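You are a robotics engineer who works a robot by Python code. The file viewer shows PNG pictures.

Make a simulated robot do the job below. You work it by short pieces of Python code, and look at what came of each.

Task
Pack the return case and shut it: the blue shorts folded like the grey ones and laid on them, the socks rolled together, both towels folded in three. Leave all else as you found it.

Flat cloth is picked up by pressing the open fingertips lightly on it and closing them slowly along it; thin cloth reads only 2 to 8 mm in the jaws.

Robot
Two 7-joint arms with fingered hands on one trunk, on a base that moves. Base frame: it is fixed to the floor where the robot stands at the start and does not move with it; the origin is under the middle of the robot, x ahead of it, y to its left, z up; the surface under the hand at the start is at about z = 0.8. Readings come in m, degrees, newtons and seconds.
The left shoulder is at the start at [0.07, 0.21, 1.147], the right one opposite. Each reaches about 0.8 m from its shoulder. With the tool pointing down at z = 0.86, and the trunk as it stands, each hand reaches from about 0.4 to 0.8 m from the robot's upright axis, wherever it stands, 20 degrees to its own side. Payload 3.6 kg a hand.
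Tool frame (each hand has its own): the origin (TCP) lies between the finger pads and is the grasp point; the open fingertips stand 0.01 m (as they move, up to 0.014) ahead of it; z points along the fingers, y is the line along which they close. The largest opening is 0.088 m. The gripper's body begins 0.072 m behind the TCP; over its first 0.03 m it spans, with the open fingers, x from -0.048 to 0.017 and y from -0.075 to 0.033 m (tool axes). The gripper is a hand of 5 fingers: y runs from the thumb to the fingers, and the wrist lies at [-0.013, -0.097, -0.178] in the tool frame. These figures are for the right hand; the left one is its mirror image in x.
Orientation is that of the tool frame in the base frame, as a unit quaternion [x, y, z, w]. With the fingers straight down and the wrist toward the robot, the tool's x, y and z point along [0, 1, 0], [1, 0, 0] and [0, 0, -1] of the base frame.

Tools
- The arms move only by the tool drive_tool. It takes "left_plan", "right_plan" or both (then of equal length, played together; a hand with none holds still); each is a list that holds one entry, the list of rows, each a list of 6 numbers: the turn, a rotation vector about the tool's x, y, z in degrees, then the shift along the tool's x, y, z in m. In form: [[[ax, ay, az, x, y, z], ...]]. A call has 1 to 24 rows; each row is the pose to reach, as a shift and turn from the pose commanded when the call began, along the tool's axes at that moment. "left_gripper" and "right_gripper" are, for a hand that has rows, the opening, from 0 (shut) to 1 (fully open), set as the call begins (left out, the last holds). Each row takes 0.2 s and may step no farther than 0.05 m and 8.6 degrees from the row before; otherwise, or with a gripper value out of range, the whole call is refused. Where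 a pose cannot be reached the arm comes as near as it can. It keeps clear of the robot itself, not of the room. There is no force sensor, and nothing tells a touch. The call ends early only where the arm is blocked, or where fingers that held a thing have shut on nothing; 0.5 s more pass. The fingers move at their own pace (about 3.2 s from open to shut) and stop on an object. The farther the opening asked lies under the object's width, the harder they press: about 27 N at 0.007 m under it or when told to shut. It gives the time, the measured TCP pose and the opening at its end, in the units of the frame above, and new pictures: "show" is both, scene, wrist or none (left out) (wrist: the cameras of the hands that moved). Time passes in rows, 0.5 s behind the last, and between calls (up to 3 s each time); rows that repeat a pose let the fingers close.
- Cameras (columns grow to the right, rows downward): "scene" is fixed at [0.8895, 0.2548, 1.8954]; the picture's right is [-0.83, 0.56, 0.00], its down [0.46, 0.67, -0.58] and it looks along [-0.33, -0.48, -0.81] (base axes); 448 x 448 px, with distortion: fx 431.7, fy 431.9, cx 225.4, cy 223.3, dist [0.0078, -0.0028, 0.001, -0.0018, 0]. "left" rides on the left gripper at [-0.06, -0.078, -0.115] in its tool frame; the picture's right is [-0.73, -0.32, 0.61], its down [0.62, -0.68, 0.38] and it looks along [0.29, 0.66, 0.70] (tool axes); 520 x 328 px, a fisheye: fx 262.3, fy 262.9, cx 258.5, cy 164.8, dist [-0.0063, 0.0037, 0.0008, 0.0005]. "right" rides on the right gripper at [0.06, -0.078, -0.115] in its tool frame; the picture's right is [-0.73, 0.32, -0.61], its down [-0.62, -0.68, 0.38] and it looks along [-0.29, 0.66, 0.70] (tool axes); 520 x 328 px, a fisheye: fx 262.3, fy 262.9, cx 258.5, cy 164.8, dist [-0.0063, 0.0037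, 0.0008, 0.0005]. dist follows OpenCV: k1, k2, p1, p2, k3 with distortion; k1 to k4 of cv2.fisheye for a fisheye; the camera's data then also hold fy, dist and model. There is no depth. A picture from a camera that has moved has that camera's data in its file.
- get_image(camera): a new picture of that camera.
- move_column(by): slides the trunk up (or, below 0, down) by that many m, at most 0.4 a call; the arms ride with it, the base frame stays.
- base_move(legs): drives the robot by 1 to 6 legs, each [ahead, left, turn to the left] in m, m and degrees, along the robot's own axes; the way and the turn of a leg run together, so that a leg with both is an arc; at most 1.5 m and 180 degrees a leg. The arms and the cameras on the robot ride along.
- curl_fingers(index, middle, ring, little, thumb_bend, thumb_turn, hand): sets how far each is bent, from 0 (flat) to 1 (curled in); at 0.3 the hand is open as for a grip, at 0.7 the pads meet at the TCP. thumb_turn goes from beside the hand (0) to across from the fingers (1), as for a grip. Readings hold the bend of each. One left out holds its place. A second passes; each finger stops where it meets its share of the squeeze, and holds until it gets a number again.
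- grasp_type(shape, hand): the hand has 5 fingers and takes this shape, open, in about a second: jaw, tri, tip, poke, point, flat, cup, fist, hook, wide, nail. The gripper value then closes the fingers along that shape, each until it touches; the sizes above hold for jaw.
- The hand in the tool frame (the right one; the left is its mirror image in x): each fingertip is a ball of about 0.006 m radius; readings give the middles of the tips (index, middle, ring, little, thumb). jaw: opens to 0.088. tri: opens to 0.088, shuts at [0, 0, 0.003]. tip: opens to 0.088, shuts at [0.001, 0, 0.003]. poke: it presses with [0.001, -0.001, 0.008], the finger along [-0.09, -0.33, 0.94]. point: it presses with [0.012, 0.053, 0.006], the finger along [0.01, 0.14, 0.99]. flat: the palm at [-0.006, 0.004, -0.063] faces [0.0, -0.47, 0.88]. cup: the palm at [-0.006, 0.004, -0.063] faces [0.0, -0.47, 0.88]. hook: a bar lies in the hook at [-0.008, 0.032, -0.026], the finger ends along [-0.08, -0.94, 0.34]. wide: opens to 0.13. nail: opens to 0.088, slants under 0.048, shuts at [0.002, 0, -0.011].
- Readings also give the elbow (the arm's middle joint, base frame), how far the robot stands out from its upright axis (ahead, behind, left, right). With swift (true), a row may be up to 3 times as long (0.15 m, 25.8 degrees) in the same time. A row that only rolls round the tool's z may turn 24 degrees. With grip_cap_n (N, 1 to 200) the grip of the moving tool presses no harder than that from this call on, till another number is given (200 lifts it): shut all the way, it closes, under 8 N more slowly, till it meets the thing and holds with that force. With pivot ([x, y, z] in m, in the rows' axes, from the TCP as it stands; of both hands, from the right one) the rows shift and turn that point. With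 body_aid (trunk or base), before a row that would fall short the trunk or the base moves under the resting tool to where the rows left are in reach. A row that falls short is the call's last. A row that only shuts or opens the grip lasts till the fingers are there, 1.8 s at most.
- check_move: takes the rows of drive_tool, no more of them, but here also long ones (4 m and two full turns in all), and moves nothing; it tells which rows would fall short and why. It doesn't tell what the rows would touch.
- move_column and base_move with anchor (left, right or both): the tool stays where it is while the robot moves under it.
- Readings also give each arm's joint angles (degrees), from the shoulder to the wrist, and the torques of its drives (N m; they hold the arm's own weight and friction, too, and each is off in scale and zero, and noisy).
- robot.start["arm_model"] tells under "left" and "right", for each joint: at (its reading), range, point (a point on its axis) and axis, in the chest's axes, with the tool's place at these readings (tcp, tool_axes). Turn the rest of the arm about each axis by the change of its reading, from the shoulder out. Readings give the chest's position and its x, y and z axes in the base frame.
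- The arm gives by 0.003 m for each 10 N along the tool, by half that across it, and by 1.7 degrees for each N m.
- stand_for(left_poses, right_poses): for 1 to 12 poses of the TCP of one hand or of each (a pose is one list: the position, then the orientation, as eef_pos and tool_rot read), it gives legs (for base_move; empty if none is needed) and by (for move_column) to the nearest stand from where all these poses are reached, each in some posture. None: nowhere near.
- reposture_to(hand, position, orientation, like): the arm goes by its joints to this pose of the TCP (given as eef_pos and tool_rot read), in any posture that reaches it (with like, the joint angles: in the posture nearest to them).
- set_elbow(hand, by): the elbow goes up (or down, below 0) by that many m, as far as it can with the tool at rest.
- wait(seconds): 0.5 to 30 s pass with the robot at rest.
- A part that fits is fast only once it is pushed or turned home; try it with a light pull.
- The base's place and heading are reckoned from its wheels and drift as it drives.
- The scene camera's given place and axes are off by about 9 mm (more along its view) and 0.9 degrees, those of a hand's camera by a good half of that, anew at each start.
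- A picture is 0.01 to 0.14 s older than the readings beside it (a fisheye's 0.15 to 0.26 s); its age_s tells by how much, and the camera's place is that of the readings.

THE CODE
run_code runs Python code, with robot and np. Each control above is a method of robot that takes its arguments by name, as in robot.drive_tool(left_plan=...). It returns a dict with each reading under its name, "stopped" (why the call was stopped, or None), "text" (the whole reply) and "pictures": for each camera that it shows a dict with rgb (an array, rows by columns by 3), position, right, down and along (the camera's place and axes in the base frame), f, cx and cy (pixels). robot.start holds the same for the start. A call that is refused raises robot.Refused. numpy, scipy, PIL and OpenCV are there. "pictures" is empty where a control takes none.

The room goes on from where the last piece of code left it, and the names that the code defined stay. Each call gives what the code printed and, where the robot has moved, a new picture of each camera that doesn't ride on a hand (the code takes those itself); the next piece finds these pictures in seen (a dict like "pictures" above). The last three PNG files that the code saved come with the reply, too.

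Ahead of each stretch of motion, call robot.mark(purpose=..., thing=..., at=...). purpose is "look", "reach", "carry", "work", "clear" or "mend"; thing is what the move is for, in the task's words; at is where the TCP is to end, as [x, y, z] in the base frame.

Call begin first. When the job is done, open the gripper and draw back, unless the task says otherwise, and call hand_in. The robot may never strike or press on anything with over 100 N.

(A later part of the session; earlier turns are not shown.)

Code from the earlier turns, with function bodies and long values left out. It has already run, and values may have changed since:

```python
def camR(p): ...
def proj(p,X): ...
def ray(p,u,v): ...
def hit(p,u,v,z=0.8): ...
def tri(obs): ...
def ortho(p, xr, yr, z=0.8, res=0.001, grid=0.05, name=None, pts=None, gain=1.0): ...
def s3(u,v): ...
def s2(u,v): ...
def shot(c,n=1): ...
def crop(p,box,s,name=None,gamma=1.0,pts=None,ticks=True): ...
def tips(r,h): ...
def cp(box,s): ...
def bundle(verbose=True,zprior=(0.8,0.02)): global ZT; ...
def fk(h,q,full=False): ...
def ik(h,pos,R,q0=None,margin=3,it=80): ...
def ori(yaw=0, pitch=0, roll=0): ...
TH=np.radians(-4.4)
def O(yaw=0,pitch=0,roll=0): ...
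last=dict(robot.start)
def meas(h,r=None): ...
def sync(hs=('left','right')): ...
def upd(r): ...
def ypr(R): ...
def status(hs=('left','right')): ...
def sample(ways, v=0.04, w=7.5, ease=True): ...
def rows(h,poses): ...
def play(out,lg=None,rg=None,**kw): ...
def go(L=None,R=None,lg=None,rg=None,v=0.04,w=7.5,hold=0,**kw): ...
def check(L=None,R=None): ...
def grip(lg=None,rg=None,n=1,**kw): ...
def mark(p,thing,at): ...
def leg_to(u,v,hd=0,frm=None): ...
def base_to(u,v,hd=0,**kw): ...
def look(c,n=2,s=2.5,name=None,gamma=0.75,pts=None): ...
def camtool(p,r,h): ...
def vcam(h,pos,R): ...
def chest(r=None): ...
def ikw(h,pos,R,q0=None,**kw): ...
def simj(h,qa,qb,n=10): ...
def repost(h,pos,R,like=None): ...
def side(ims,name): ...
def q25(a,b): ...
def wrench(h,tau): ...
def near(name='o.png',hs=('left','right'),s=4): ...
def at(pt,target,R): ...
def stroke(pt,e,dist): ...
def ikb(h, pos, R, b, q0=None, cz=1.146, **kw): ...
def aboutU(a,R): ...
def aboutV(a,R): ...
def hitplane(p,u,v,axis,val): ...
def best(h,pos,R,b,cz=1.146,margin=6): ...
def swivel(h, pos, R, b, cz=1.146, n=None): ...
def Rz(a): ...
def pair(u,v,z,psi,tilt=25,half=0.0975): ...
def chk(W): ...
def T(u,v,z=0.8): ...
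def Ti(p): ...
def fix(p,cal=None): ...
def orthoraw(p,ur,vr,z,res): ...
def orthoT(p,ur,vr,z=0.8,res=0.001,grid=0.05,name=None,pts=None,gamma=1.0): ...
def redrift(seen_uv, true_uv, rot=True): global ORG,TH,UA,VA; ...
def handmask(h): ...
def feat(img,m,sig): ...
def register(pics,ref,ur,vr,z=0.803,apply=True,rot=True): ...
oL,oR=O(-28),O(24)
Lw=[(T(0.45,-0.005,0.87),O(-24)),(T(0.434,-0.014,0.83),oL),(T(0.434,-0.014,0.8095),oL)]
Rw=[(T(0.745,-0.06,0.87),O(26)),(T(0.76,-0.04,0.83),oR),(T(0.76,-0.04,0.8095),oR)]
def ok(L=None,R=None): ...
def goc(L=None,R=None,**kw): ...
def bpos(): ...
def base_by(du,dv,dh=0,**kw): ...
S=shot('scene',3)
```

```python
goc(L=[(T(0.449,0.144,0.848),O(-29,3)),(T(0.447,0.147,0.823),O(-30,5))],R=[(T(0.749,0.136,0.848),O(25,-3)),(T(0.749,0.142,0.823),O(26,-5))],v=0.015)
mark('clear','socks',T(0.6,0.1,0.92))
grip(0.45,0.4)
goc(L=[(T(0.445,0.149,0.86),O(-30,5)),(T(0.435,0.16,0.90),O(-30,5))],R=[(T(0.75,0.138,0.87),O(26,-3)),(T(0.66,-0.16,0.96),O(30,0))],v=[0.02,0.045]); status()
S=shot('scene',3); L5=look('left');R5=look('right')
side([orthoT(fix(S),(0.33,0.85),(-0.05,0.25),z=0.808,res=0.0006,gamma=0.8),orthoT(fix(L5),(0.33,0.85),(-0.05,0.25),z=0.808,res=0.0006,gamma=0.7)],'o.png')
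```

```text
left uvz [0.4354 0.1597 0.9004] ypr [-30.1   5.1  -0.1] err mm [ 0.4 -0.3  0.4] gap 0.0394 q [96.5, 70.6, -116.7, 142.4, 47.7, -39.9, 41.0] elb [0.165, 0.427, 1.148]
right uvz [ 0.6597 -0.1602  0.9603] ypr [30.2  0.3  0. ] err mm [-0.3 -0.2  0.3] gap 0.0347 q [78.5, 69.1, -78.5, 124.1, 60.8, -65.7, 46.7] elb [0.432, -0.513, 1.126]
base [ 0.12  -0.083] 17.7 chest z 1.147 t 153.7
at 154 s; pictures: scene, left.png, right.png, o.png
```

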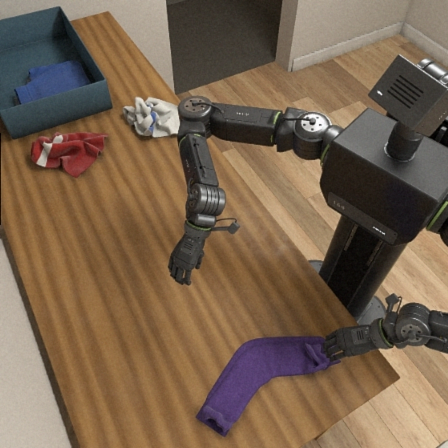

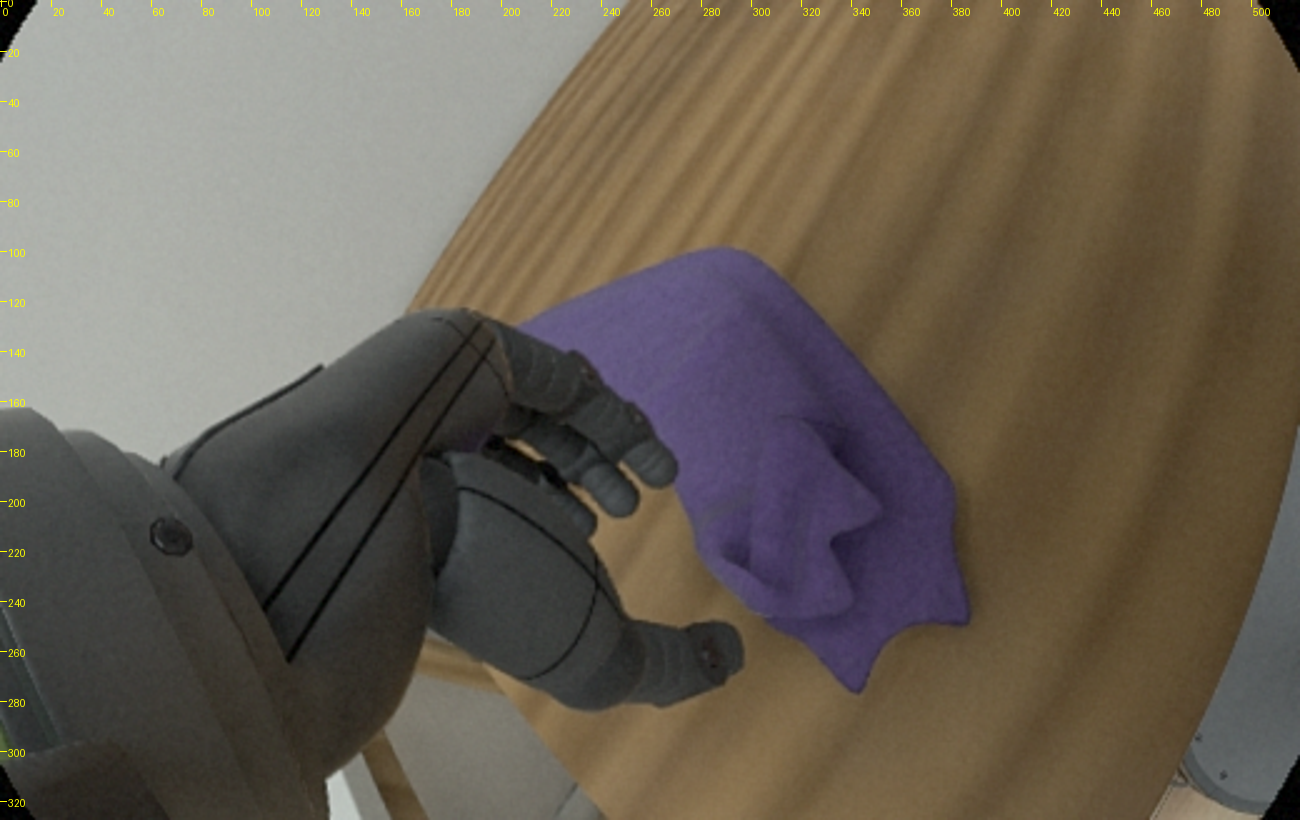

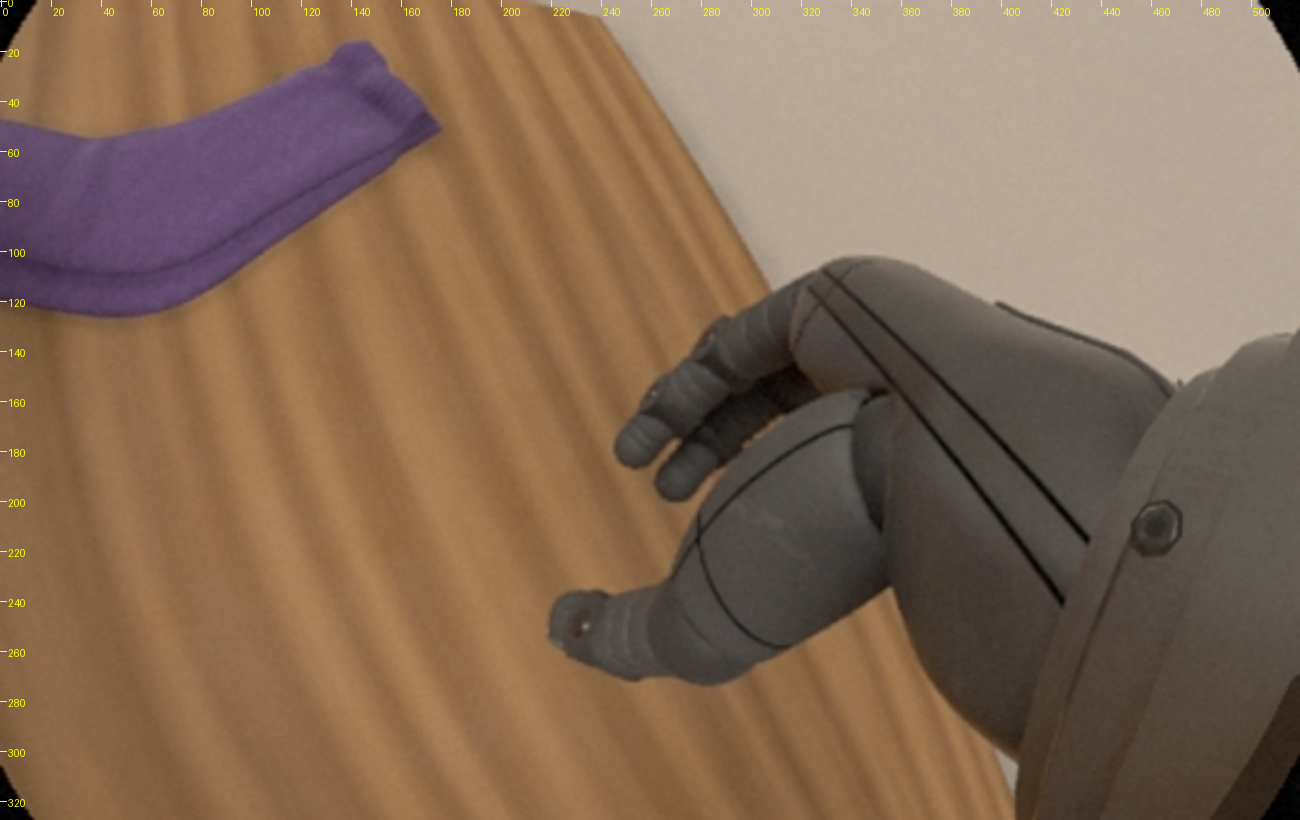

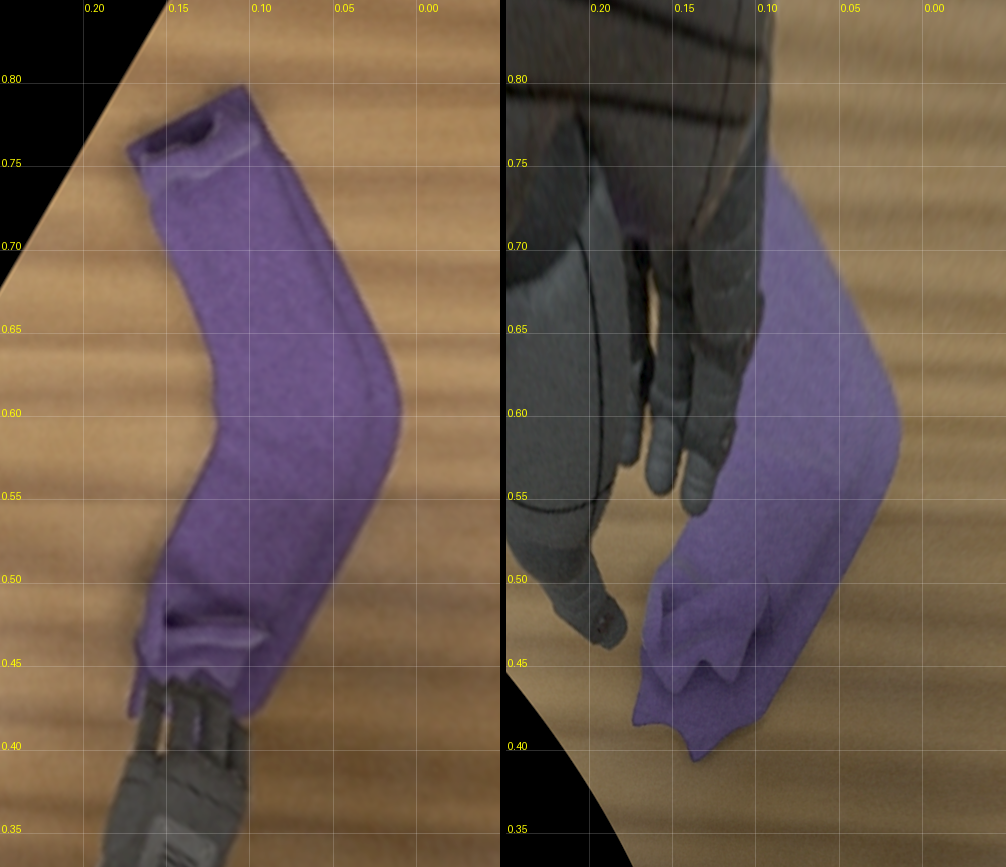

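```python
S0f=np.array([0.413,0.148]); df=np.array([0.862,-0.507]); nf=np.array([0.507,0.862])
def F(s,z,n=0.002): return T(*(S0f+s*df+n*nf),z)
oF=lambda p=0:O(-30.5,p)
flip=[(F(0.022,0.835),oF(0)),(F(0.06,0.86),oF(-22)),(F(0.10,0.85),oF(-45)),(F(0.112,0.828),oF(-55))]
print(ok(L=[(F(0.02,0.84),oF()),(F(0.02,0.8095),oF())]+flip))
mark('reach','socks',F(0.02,0.81))
goc(L=[(F(0.02,0.845),oF()),(F(0.02,0.8095),oF())],lg=0.62,v=[0.025,0.012]); status(['left'])
a=crop(shot('left',2),(190,80,420,320),3.5,gamma=0.65)
mark('work','socks',F(0.112,0.828))
grip(lg=0,n=2); status(['left']); print(last['left_fingertips'])
b=crop(shot('left',2),(190,80,420,320),3.5,gamma=0.65); side([a,b],'o.png')
```

```text
True
left uvz [0.4314 0.1385 0.8126] ypr [-30.6   0.3  -0. ] err mm [ 0.1 -1.1  3.1] gap 0.0536 q [81.5, 59.7, -118.2, 135.0, 29.1, -41.1, 52.7] elb [0.217, 0.412, 1.108]
base [ 0.12  -0.083] 17.7 chest z 1.1476 t 155.2
left uvz [0.4317 0.1389 0.813 ] ypr [-30.6   0.3  -0. ] err mm [ 0.4 -0.6  3.5] gap 0.0 q [81.7, 59.6, -118.2, 134.9, 29.6, -41.1, 52.5] elb [0.217, 0.412, 1.108]
base [ 0.12  -0.083] 17.8 chest z 1.1474 t 158.6
[[-0.0048, 0.007, 0.0043], [0.0068, 0.0054, 0.0039], [0.023, -0.0019, 0.0007], [0.036, -0.0003, -0.0107], [0.0003, -0.0002, 0.0033]]
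at 159 s; pictures: scene, o.png
```

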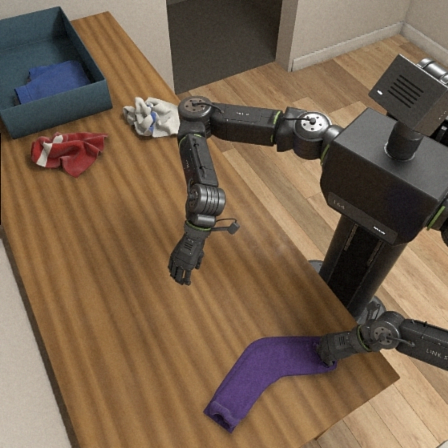

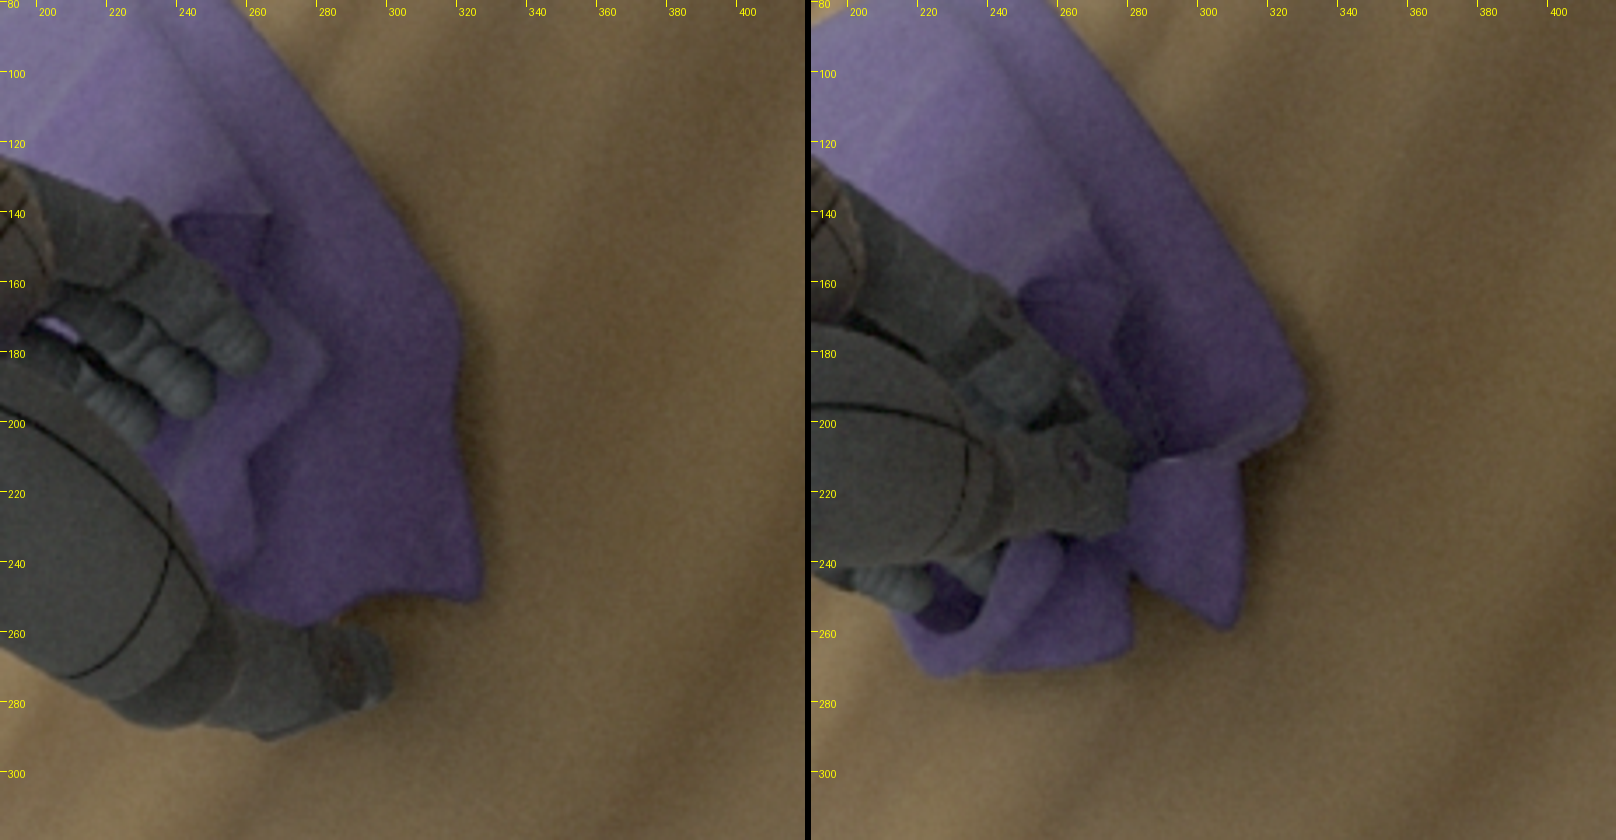

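```python
goc(L=[(F(0.022,0.835),oF(0)),(F(0.055,0.862),oF(-22))],v=0.018,w=6); status(['left'])
a=crop(shot('left',2),(190,80,420,320),3.5,gamma=0.65); S=shot('scene',3); side([a,crop(S,(230,310,370,400),6,gamma=0.7)],'o.png')
```

```text
left uvz [0.4613 0.1207 0.8618] ypr [-30.3 -22.2  -0.1] err mm [-0.1 -1.1 -0.2] gap 0.0 q [98.6, 39.8, -116.5, 124.2, 73.1, -57.3, 41.1] elb [0.313, 0.36, 1.171]
base [ 0.12  -0.083] 17.7 chest z 1.1464 t 160.6
at 161 s; pictures: scene, o.png
```

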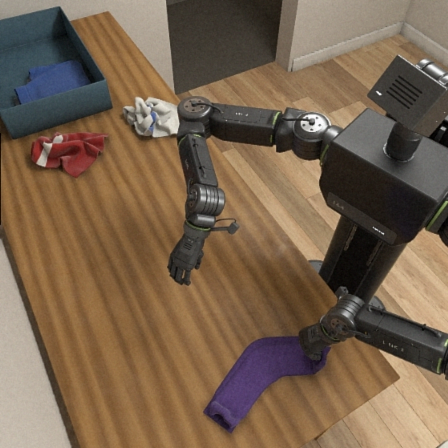

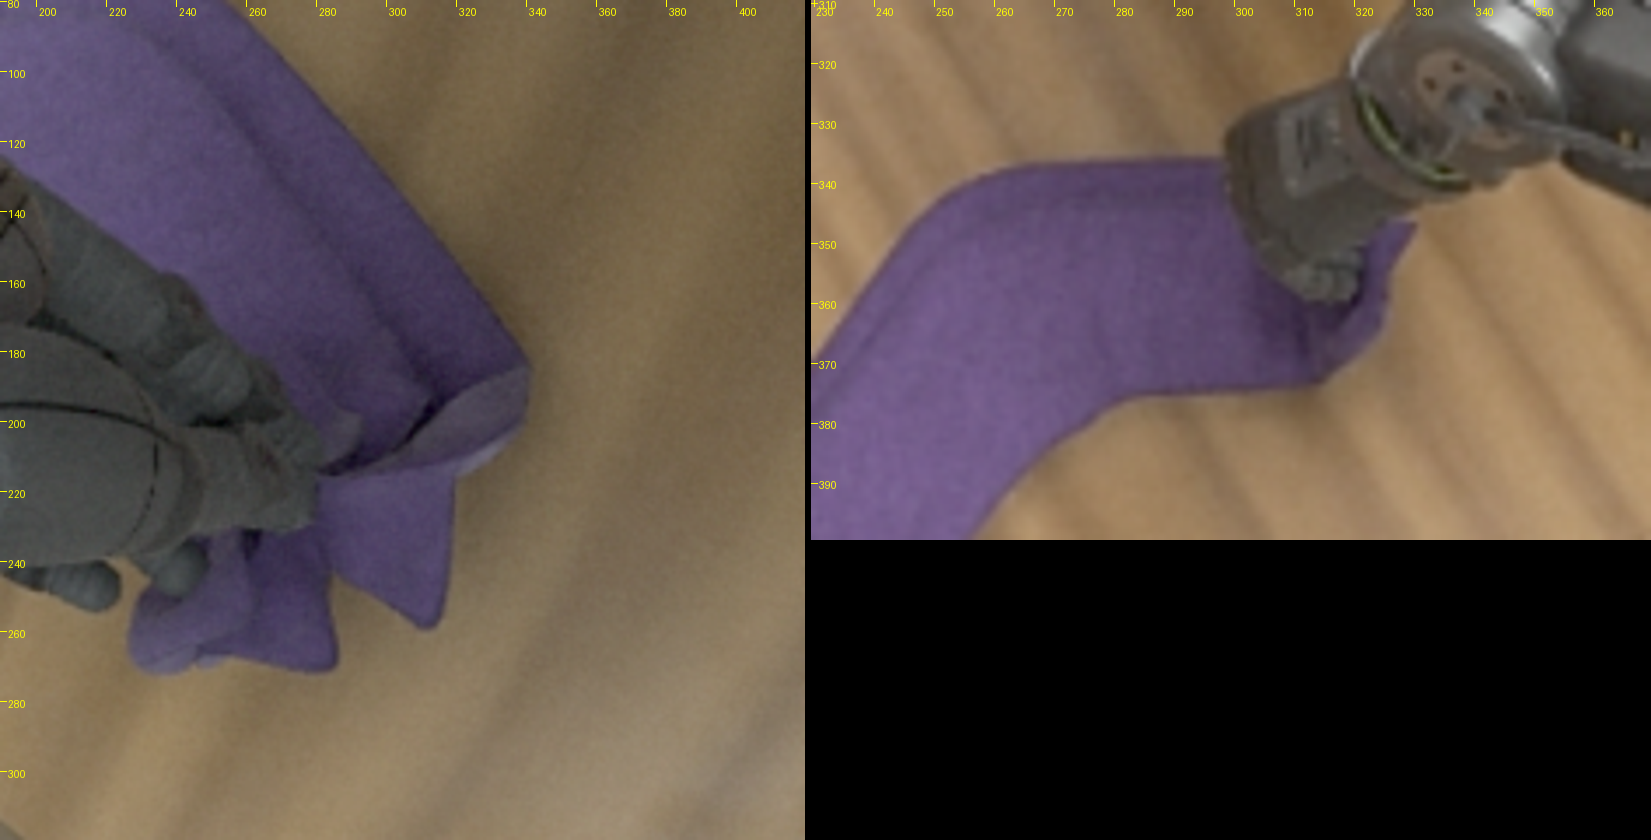

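```python
goc(L=[(F(0.095,0.852),oF(-42)),(F(0.108,0.832),oF(-55))],v=0.016,w=6); status(['left'])
a=crop(shot('left',2),(190,80,420,320),3.5,gamma=0.65)
grip(lg=0.35)
goc(L=[(F(0.135,0.85),oF(-52)),(F(0.11,0.90),oF(-25)),(F(0.05,0.90),oF(5))],v=0.03); status(['left'])
S=shot('scene',3); side([a,crop(S,(230,310,370,400),6,gamma=0.7)],'o.png'); L5=look('left')
```

```text
left uvz [0.5076 0.0952 0.832 ] ypr [-30.5 -55.2   0. ] err mm [0.5 0.2 0. ] gap 0.0 q [95.3, 7.6, -122.9, 82.2, 107.8, -76.0, 19.6] elb [0.409, 0.22, 1.159]
base [ 0.12  -0.083] 17.7 chest z 1.1462 t 163.1
left uvz [0.4576 0.1245 0.9001] ypr [-30.5   5.    0.1] err mm [0.5 0.1 0.1] gap 0.0301 q [101.9, 58.3, -122.3, 140.3, 40.5, -40.5, 56.1] elb [0.226, 0.41, 1.17]
base [ 0.12  -0.083] 17.7 chest z 1.1477 t 167.2
at 167 s; pictures: scene, o.png, left.png
```

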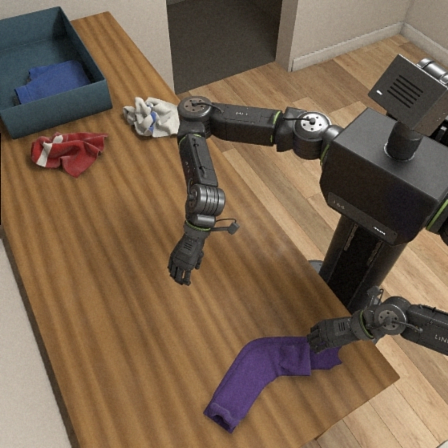

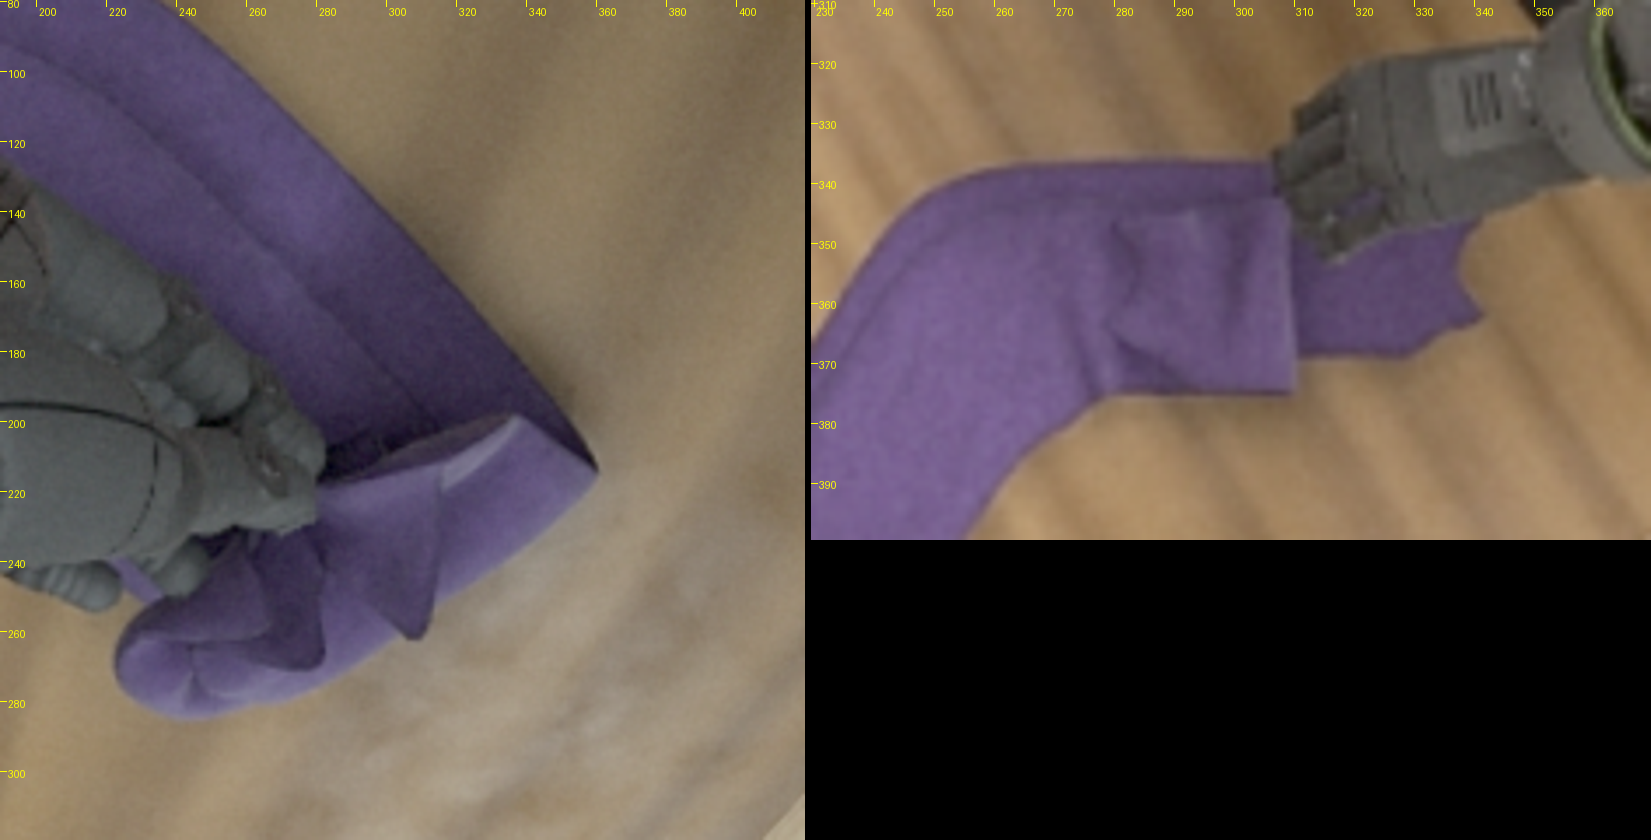

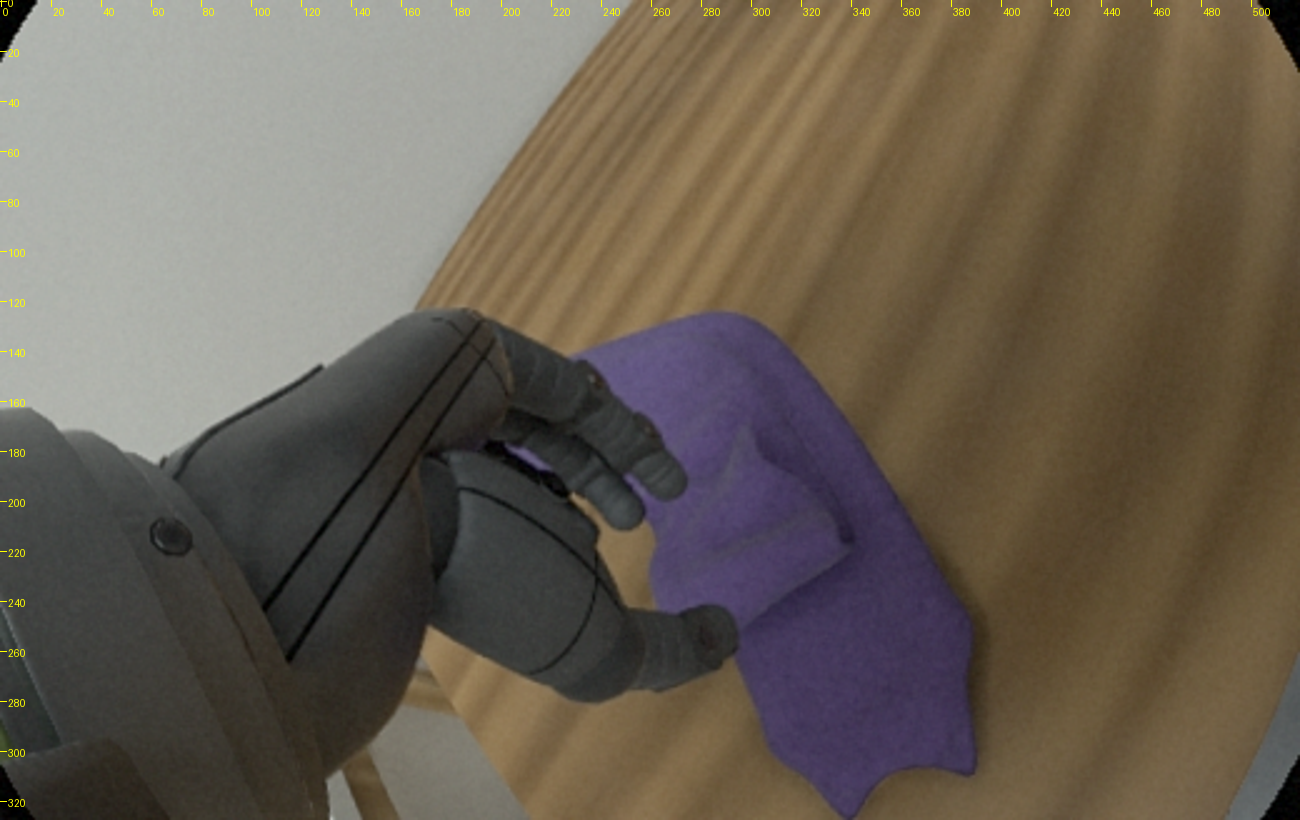

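```python
S=shot('scene',4)
pp=[Ti(F(s,0.8,0)) for s in np.arange(0,0.21,0.05)]
side([orthoT(fix(S),(0.35,0.82),(-0.03,0.25),z=0.808,res=0.0005,gamma=0.7,pts=pp),orthoT(fix(L5),(0.35,0.82),(-0.03,0.25),z=0.808,res=0.0005,gamma=0.6,pts=pp)],'o.png')
```

```text
at 167 s; pictures: o.png
```

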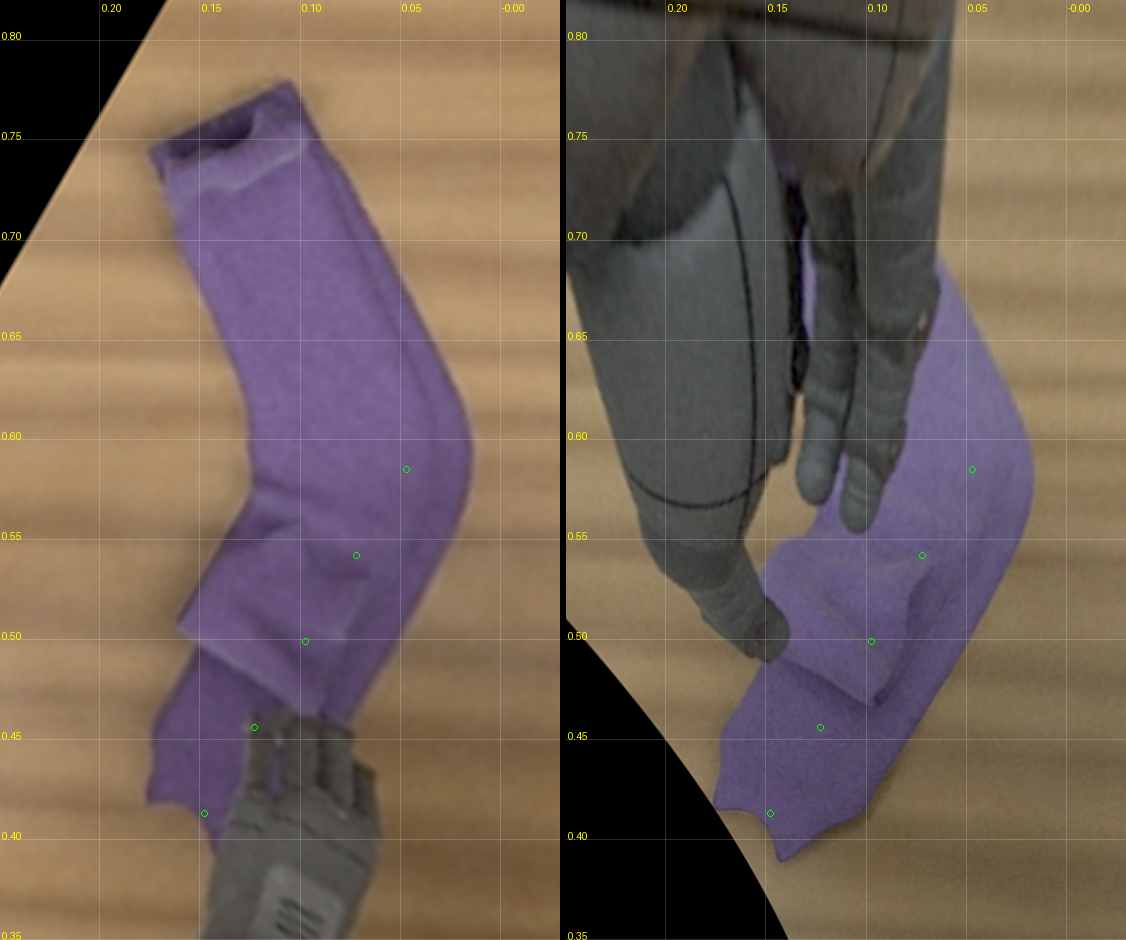

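```python
mark('mend','socks',F(0.013,0.81))
goc(L=[(F(0.014,0.84),oF()),(F(0.013,0.8095),oF())],lg=0.35,v=[0.025,0.012])
grip(lg=0); status(['left'])
a=crop(shot('left',2),(190,80,420,320),3.5,gamma=0.65)
mark('work','socks',F(0.125,0.835))
goc(L=[(F(0.02,0.84),oF(-3)),(F(0.06,0.872),oF(-22))],v=0.018,w=6); status(['left'])
b=crop(shot('left',2),(190,80,420,320),3.5,gamma=0.65); side([a,b],'o.png')
```

```text
left uvz [0.4251 0.1437 0.8115] ypr [-30.6  -0.    0. ] err mm [-0.1  0.6  2. ] gap 0.0 q [87.1, 59.5, -125.2, 135.6, 26.7, -39.1, 56.5] elb [0.219, 0.413, 1.122]
base [ 0.12  -0.083] 17.7 chest z 1.1478 t 171.0
left uvz [0.4658 0.1195 0.8723] ypr [-30.4 -21.8   0. ] err mm [0.  0.2 0.3] gap 0.0 q [105.2, 37.2, -122.0, 124.0, 76.2, -52.7, 42.0] elb [0.318, 0.351, 1.201]
base [ 0.12  -0.083] 17.7 chest z 1.1477 t 172.9
at 173 s; pictures: scene, o.png
```

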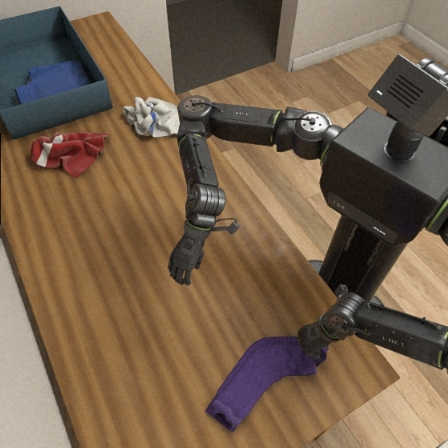

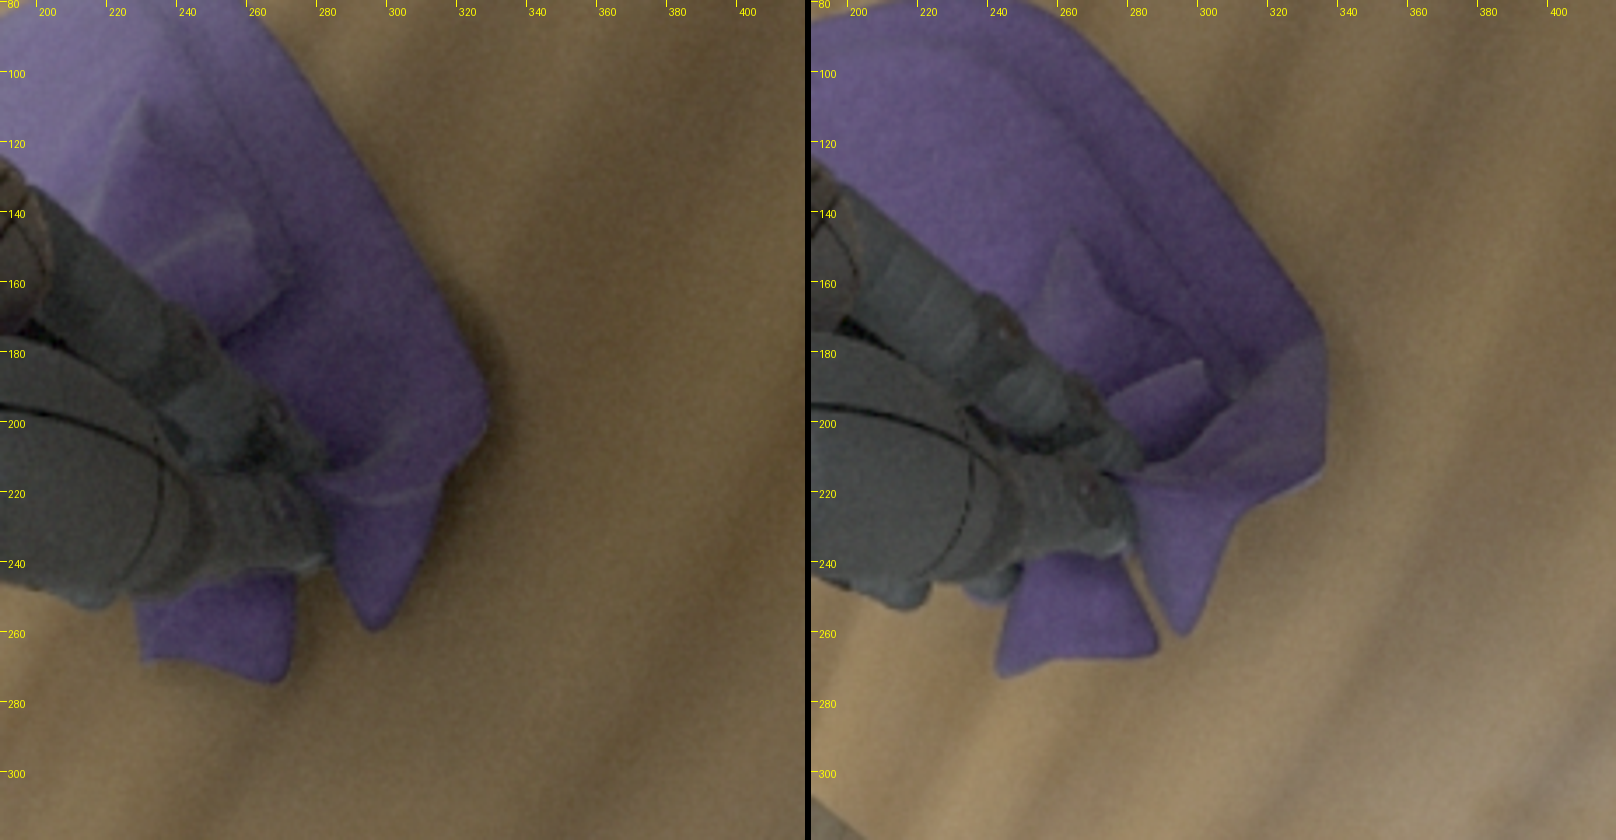

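```python
goc(L=[(F(0.105,0.86),oF(-40)),(F(0.127,0.838),oF(-50))],v=0.016,w=6); status(['left'])
grip(lg=0.25)
goc(L=[(F(0.17,0.838),oF(-45)),(F(0.17,0.885),oF(-30)),(F(0.05,0.90),oF(5))],lg=0.5,v=[0.018,0.03,0.035]); status(['left'])
S=shot('scene',3); L5=look('left')
side([orthoT(fix(S),(0.35,0.82),(-0.03,0.25),z=0.812,res=0.0005,gamma=0.7,pts=pp),orthoT(fix(L5),(0.35,0.82),(-0.03,0.25),z=0.812,res=0.0005,gamma=0.6,pts=pp)],'o.png')
```

```text
left uvz [0.5234 0.0855 0.8383] ypr [-30.2 -50.    0.1] err mm [-0.1  0.2  0.3] gap 0.0 q [94.7, 8.9, -119.3, 82.8, 104.0, -74.5, 21.1] elb [0.407, 0.226, 1.159]
base [ 0.12  -0.083] 17.7 chest z 1.1478 t 175.9
left uvz [0.4567 0.1246 0.9001] ypr [-30.5   5.2   0. ] err mm [-0.4  0.2  0.1] gap 0.0422 q [100.9, 58.9, -121.3, 140.5, 40.4, -40.7, 55.5] elb [0.224, 0.411, 1.166]
base [ 0.12  -0.083] 17.7 chest z 1.1471 t 179.6
at 180 s; pictures: scene, left.png, o.png
```

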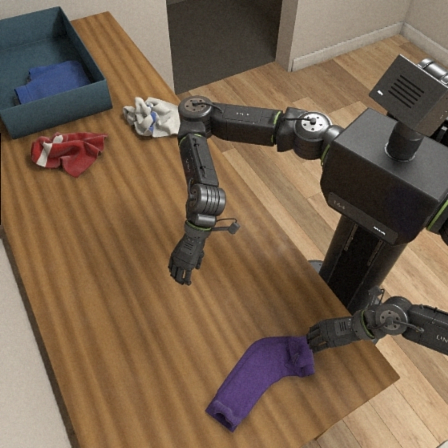

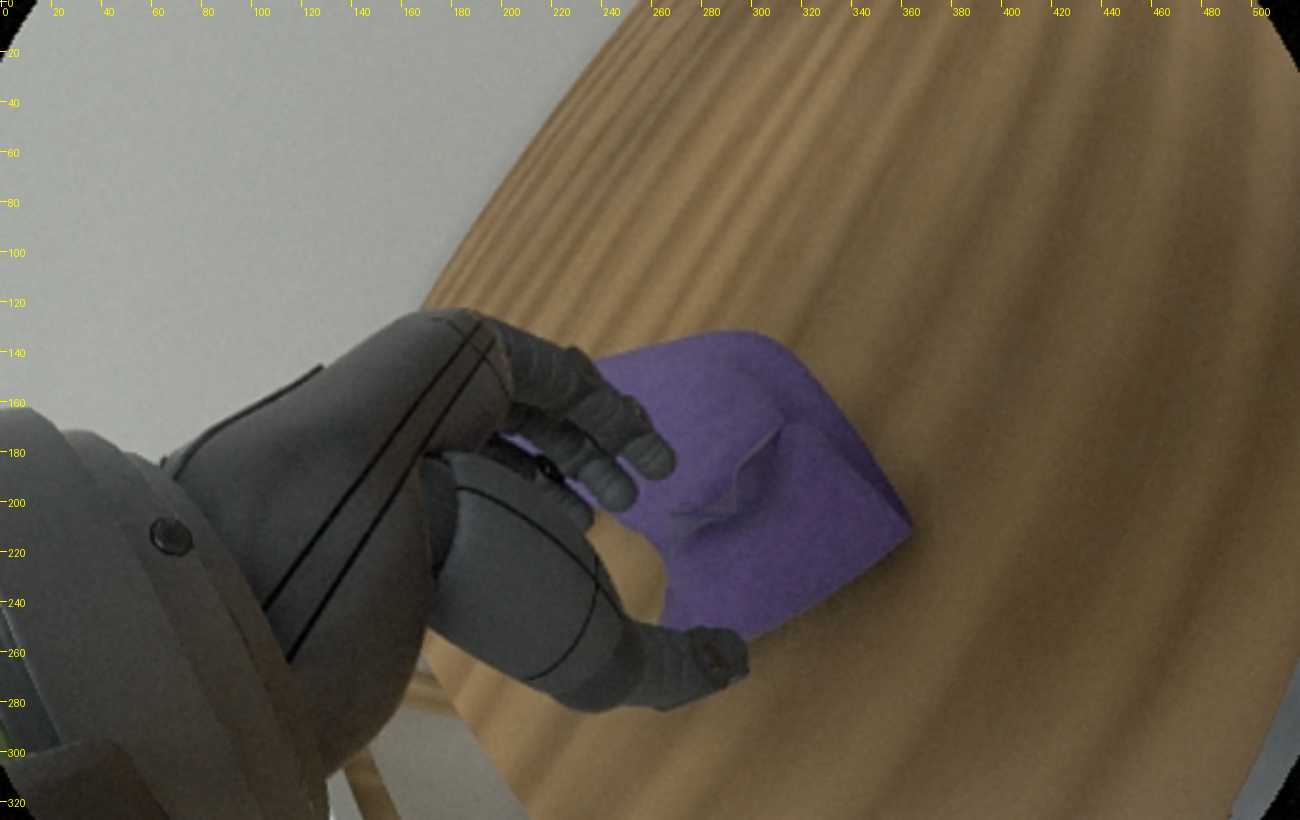

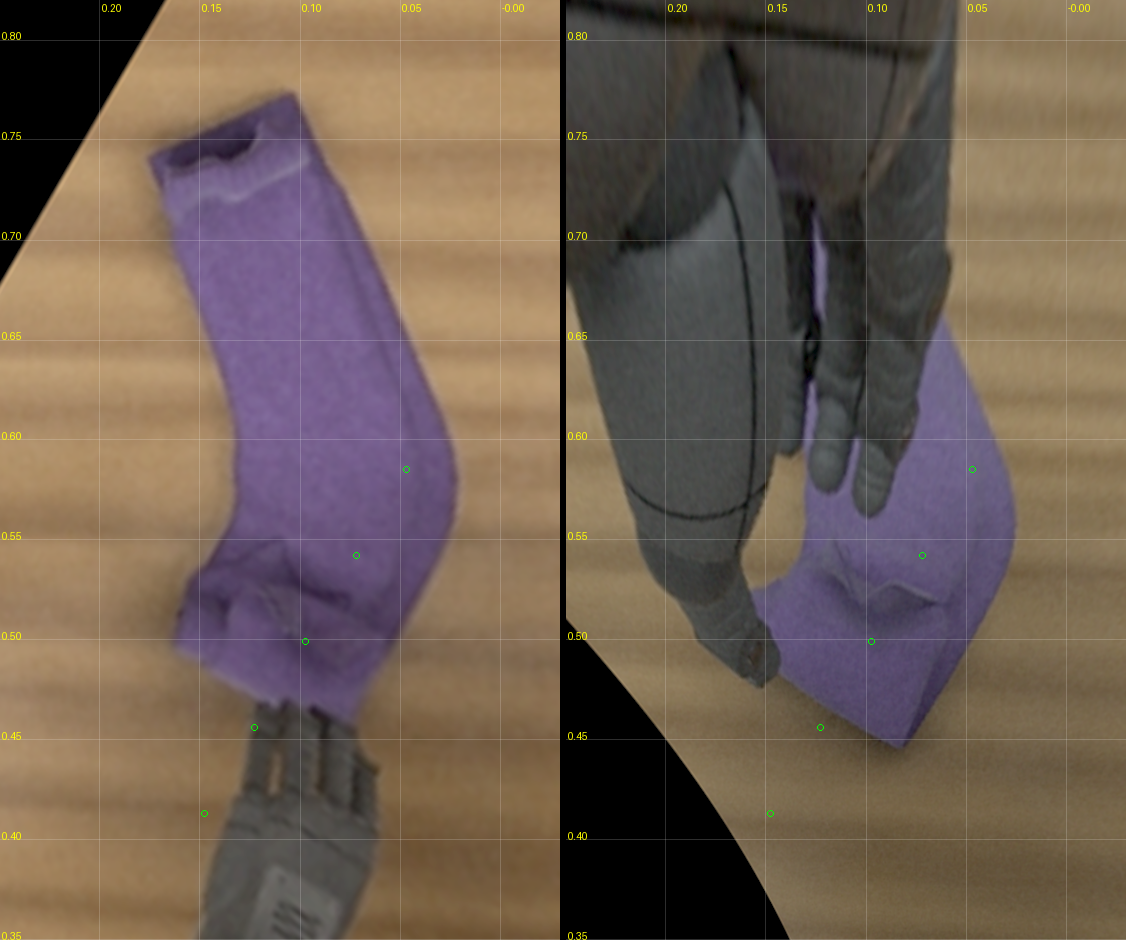

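```python
def pinch_edge(h,e,yaw,pitch=25,gap=0.42,inset=0.011,pre=None,**kw):
    # e: (u,v) of the edge; the thumb stands on the table just outside it, the fingers on top
    d=np.array([np.cos(np.radians(yaw)),np.sin(np.radians(yaw))]); y=gap*0.044+0.006; p=np.radians(pitch); R=O(yaw,pitch)
    c=np.array(e)+d*(-inset+y*np.cos(p)-0.003*np.sin(p)); z0=0.807+y*np.sin(p)+0.003*np.cos(p); z1=0.8095+0.009*np.sin(p)
    W=(pre or [])+[(T(*(c-0.008*d),z0+0.03),R),(T(*c,z0),R)]; k={'L' if h=='left' else 'R':W,'lg' if h=='left' else 'rg':gap}
    goc(v=[0.035]*(len(W)-1)+[0.014],**k)
    n=int(np.ceil(gap*16)); zs=np.linspace(z0,z1,n+1)[1:].tolist()+[z1]*2
    play({h:[(T(*c,z),R) for z in zs]},**{'lg' if h=='left' else 'rg':0},**kw)
    return c,d
def lc(box=(190,60,440,320),s=3.2): return crop(shot('left',2),box,s,gamma=0.6)
mark('work','socks',F(0.165,0.835))
c,d=pinch_edge('left',Ti(F(0.066,0.8,0.006))[:2],-28); status(['left']); print(last['left_fingertips'])
a=lc()
def P_(c,d,s,z,yaw,p): return (T(*(c+s*d),z),O(yaw,p))
goc(L=[P_(c,d,0.008,0.842,-28,10),P_(c,d,0.04,0.866,-26,-15)],v=0.016,w=6); status(['left'])
side([a,lc()],'o.png')
```

```text
left uvz [0.4815 0.1153 0.816 ] ypr [-28.   25.3   0.3] err mm [-0.2  0.3  2.7] gap 0.0 q [61.2, 60.6, -106.2, 129.2, -19.8, -30.7, 84.0] elb [0.194, 0.407, 1.056]
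base [ 0.12  -0.083] 17.7 chest z 1.1471 t 185.0
[[-0.0066, 0.0051, 0.0039], [0.0064, 0.0035, 0.0041], [0.0235, -0.0003, 0.0016], [0.0354, -0.0001, -0.0099], [-0.0007, -0.0099, 0.0026]]
left uvz [0.5174 0.0964 0.8663] ypr [-26.1 -14.9   0.1] err mm [0.4 0.1 0.3] gap 0.0 q [104.7, 30.8, -123.6, 117.0, 70.3, -45.6, 50.9] elb [0.342, 0.326, 1.204]
base [ 0.12  -0.083] 17.7 chest z 1.1493 t 187.0
at 187 s; pictures: scene, o.png
```

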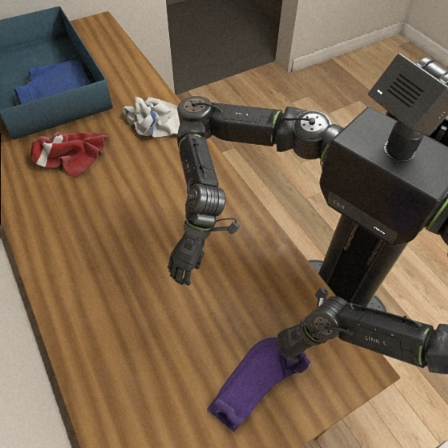

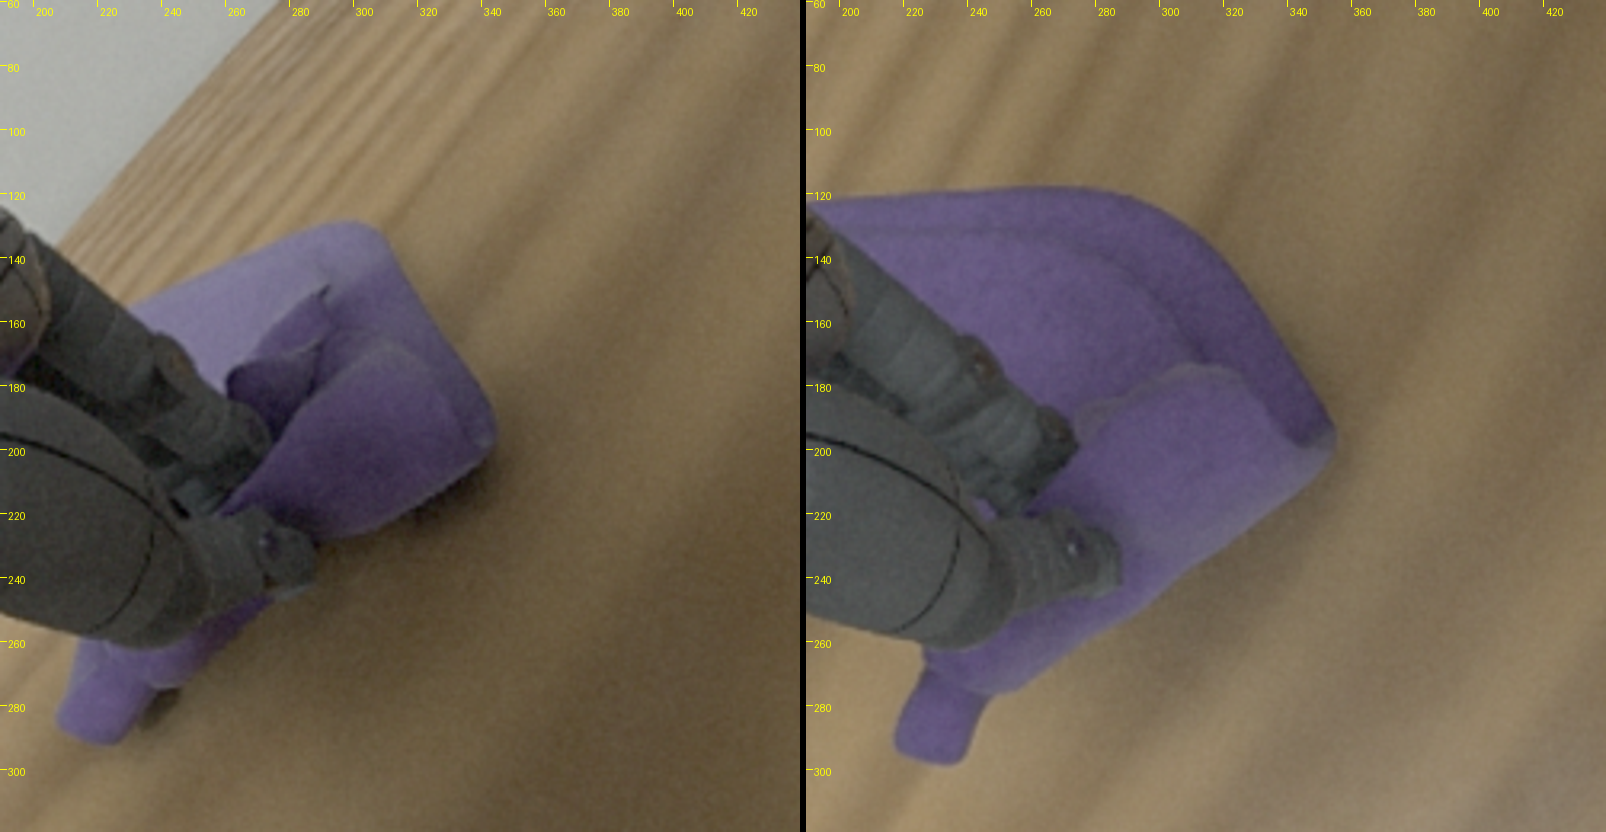

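```python
goc(L=[P_(c,d,0.075,0.855,-22,-38),P_(c,d,0.09,0.833,-20,-52)],v=0.016,w=6); status(['left'])
a=lc()
grip(lg=0.35)
goc(L=[P_(c,d,0.115,0.848,-20,-50),P_(c,d,0.11,0.895,-18,-28),P_(c,d,0.02,0.905,-12,8)],lg=0.5,v=[0.018,0.03,0.035]); status(['left'])
S=shot('scene',3); L5=look('left')
side([orthoT(fix(S),(0.40,0.82),(-0.03,0.25),z=0.815,res=0.0005,gamma=0.7),orthoT(fix(L5),(0.40,0.82),(-0.03,0.25),z=0.815,res=0.0005,gamma=0.6),a],'o.png')
```

```text
left uvz [0.5618 0.0727 0.8327] ypr [-20.1 -52.1   0. ] err mm [ 0.6 -0.1 -0.3] gap 0.0 q [91.0, 1.8, -119.3, 64.9, 109.9, -78.1, 20.2] elb [0.418, 0.19, 1.141]
base [ 0.12  -0.083] 17.7 chest z 1.1494 t 189.1
left uvz [0.4994 0.1053 0.9055] ypr [-11.8   8.2   0. ] err mm [ 0.  -0.4  0.5] gap 0.0437 q [103.3, 44.1, -123.1, 138.2, 28.0, -56.3, 89.6] elb [0.291, 0.374, 1.187]
base [ 0.12  -0.083] 17.7 chest z 1.1478 t 192.9
at 193 s; pictures: scene, left.png, o.png
```

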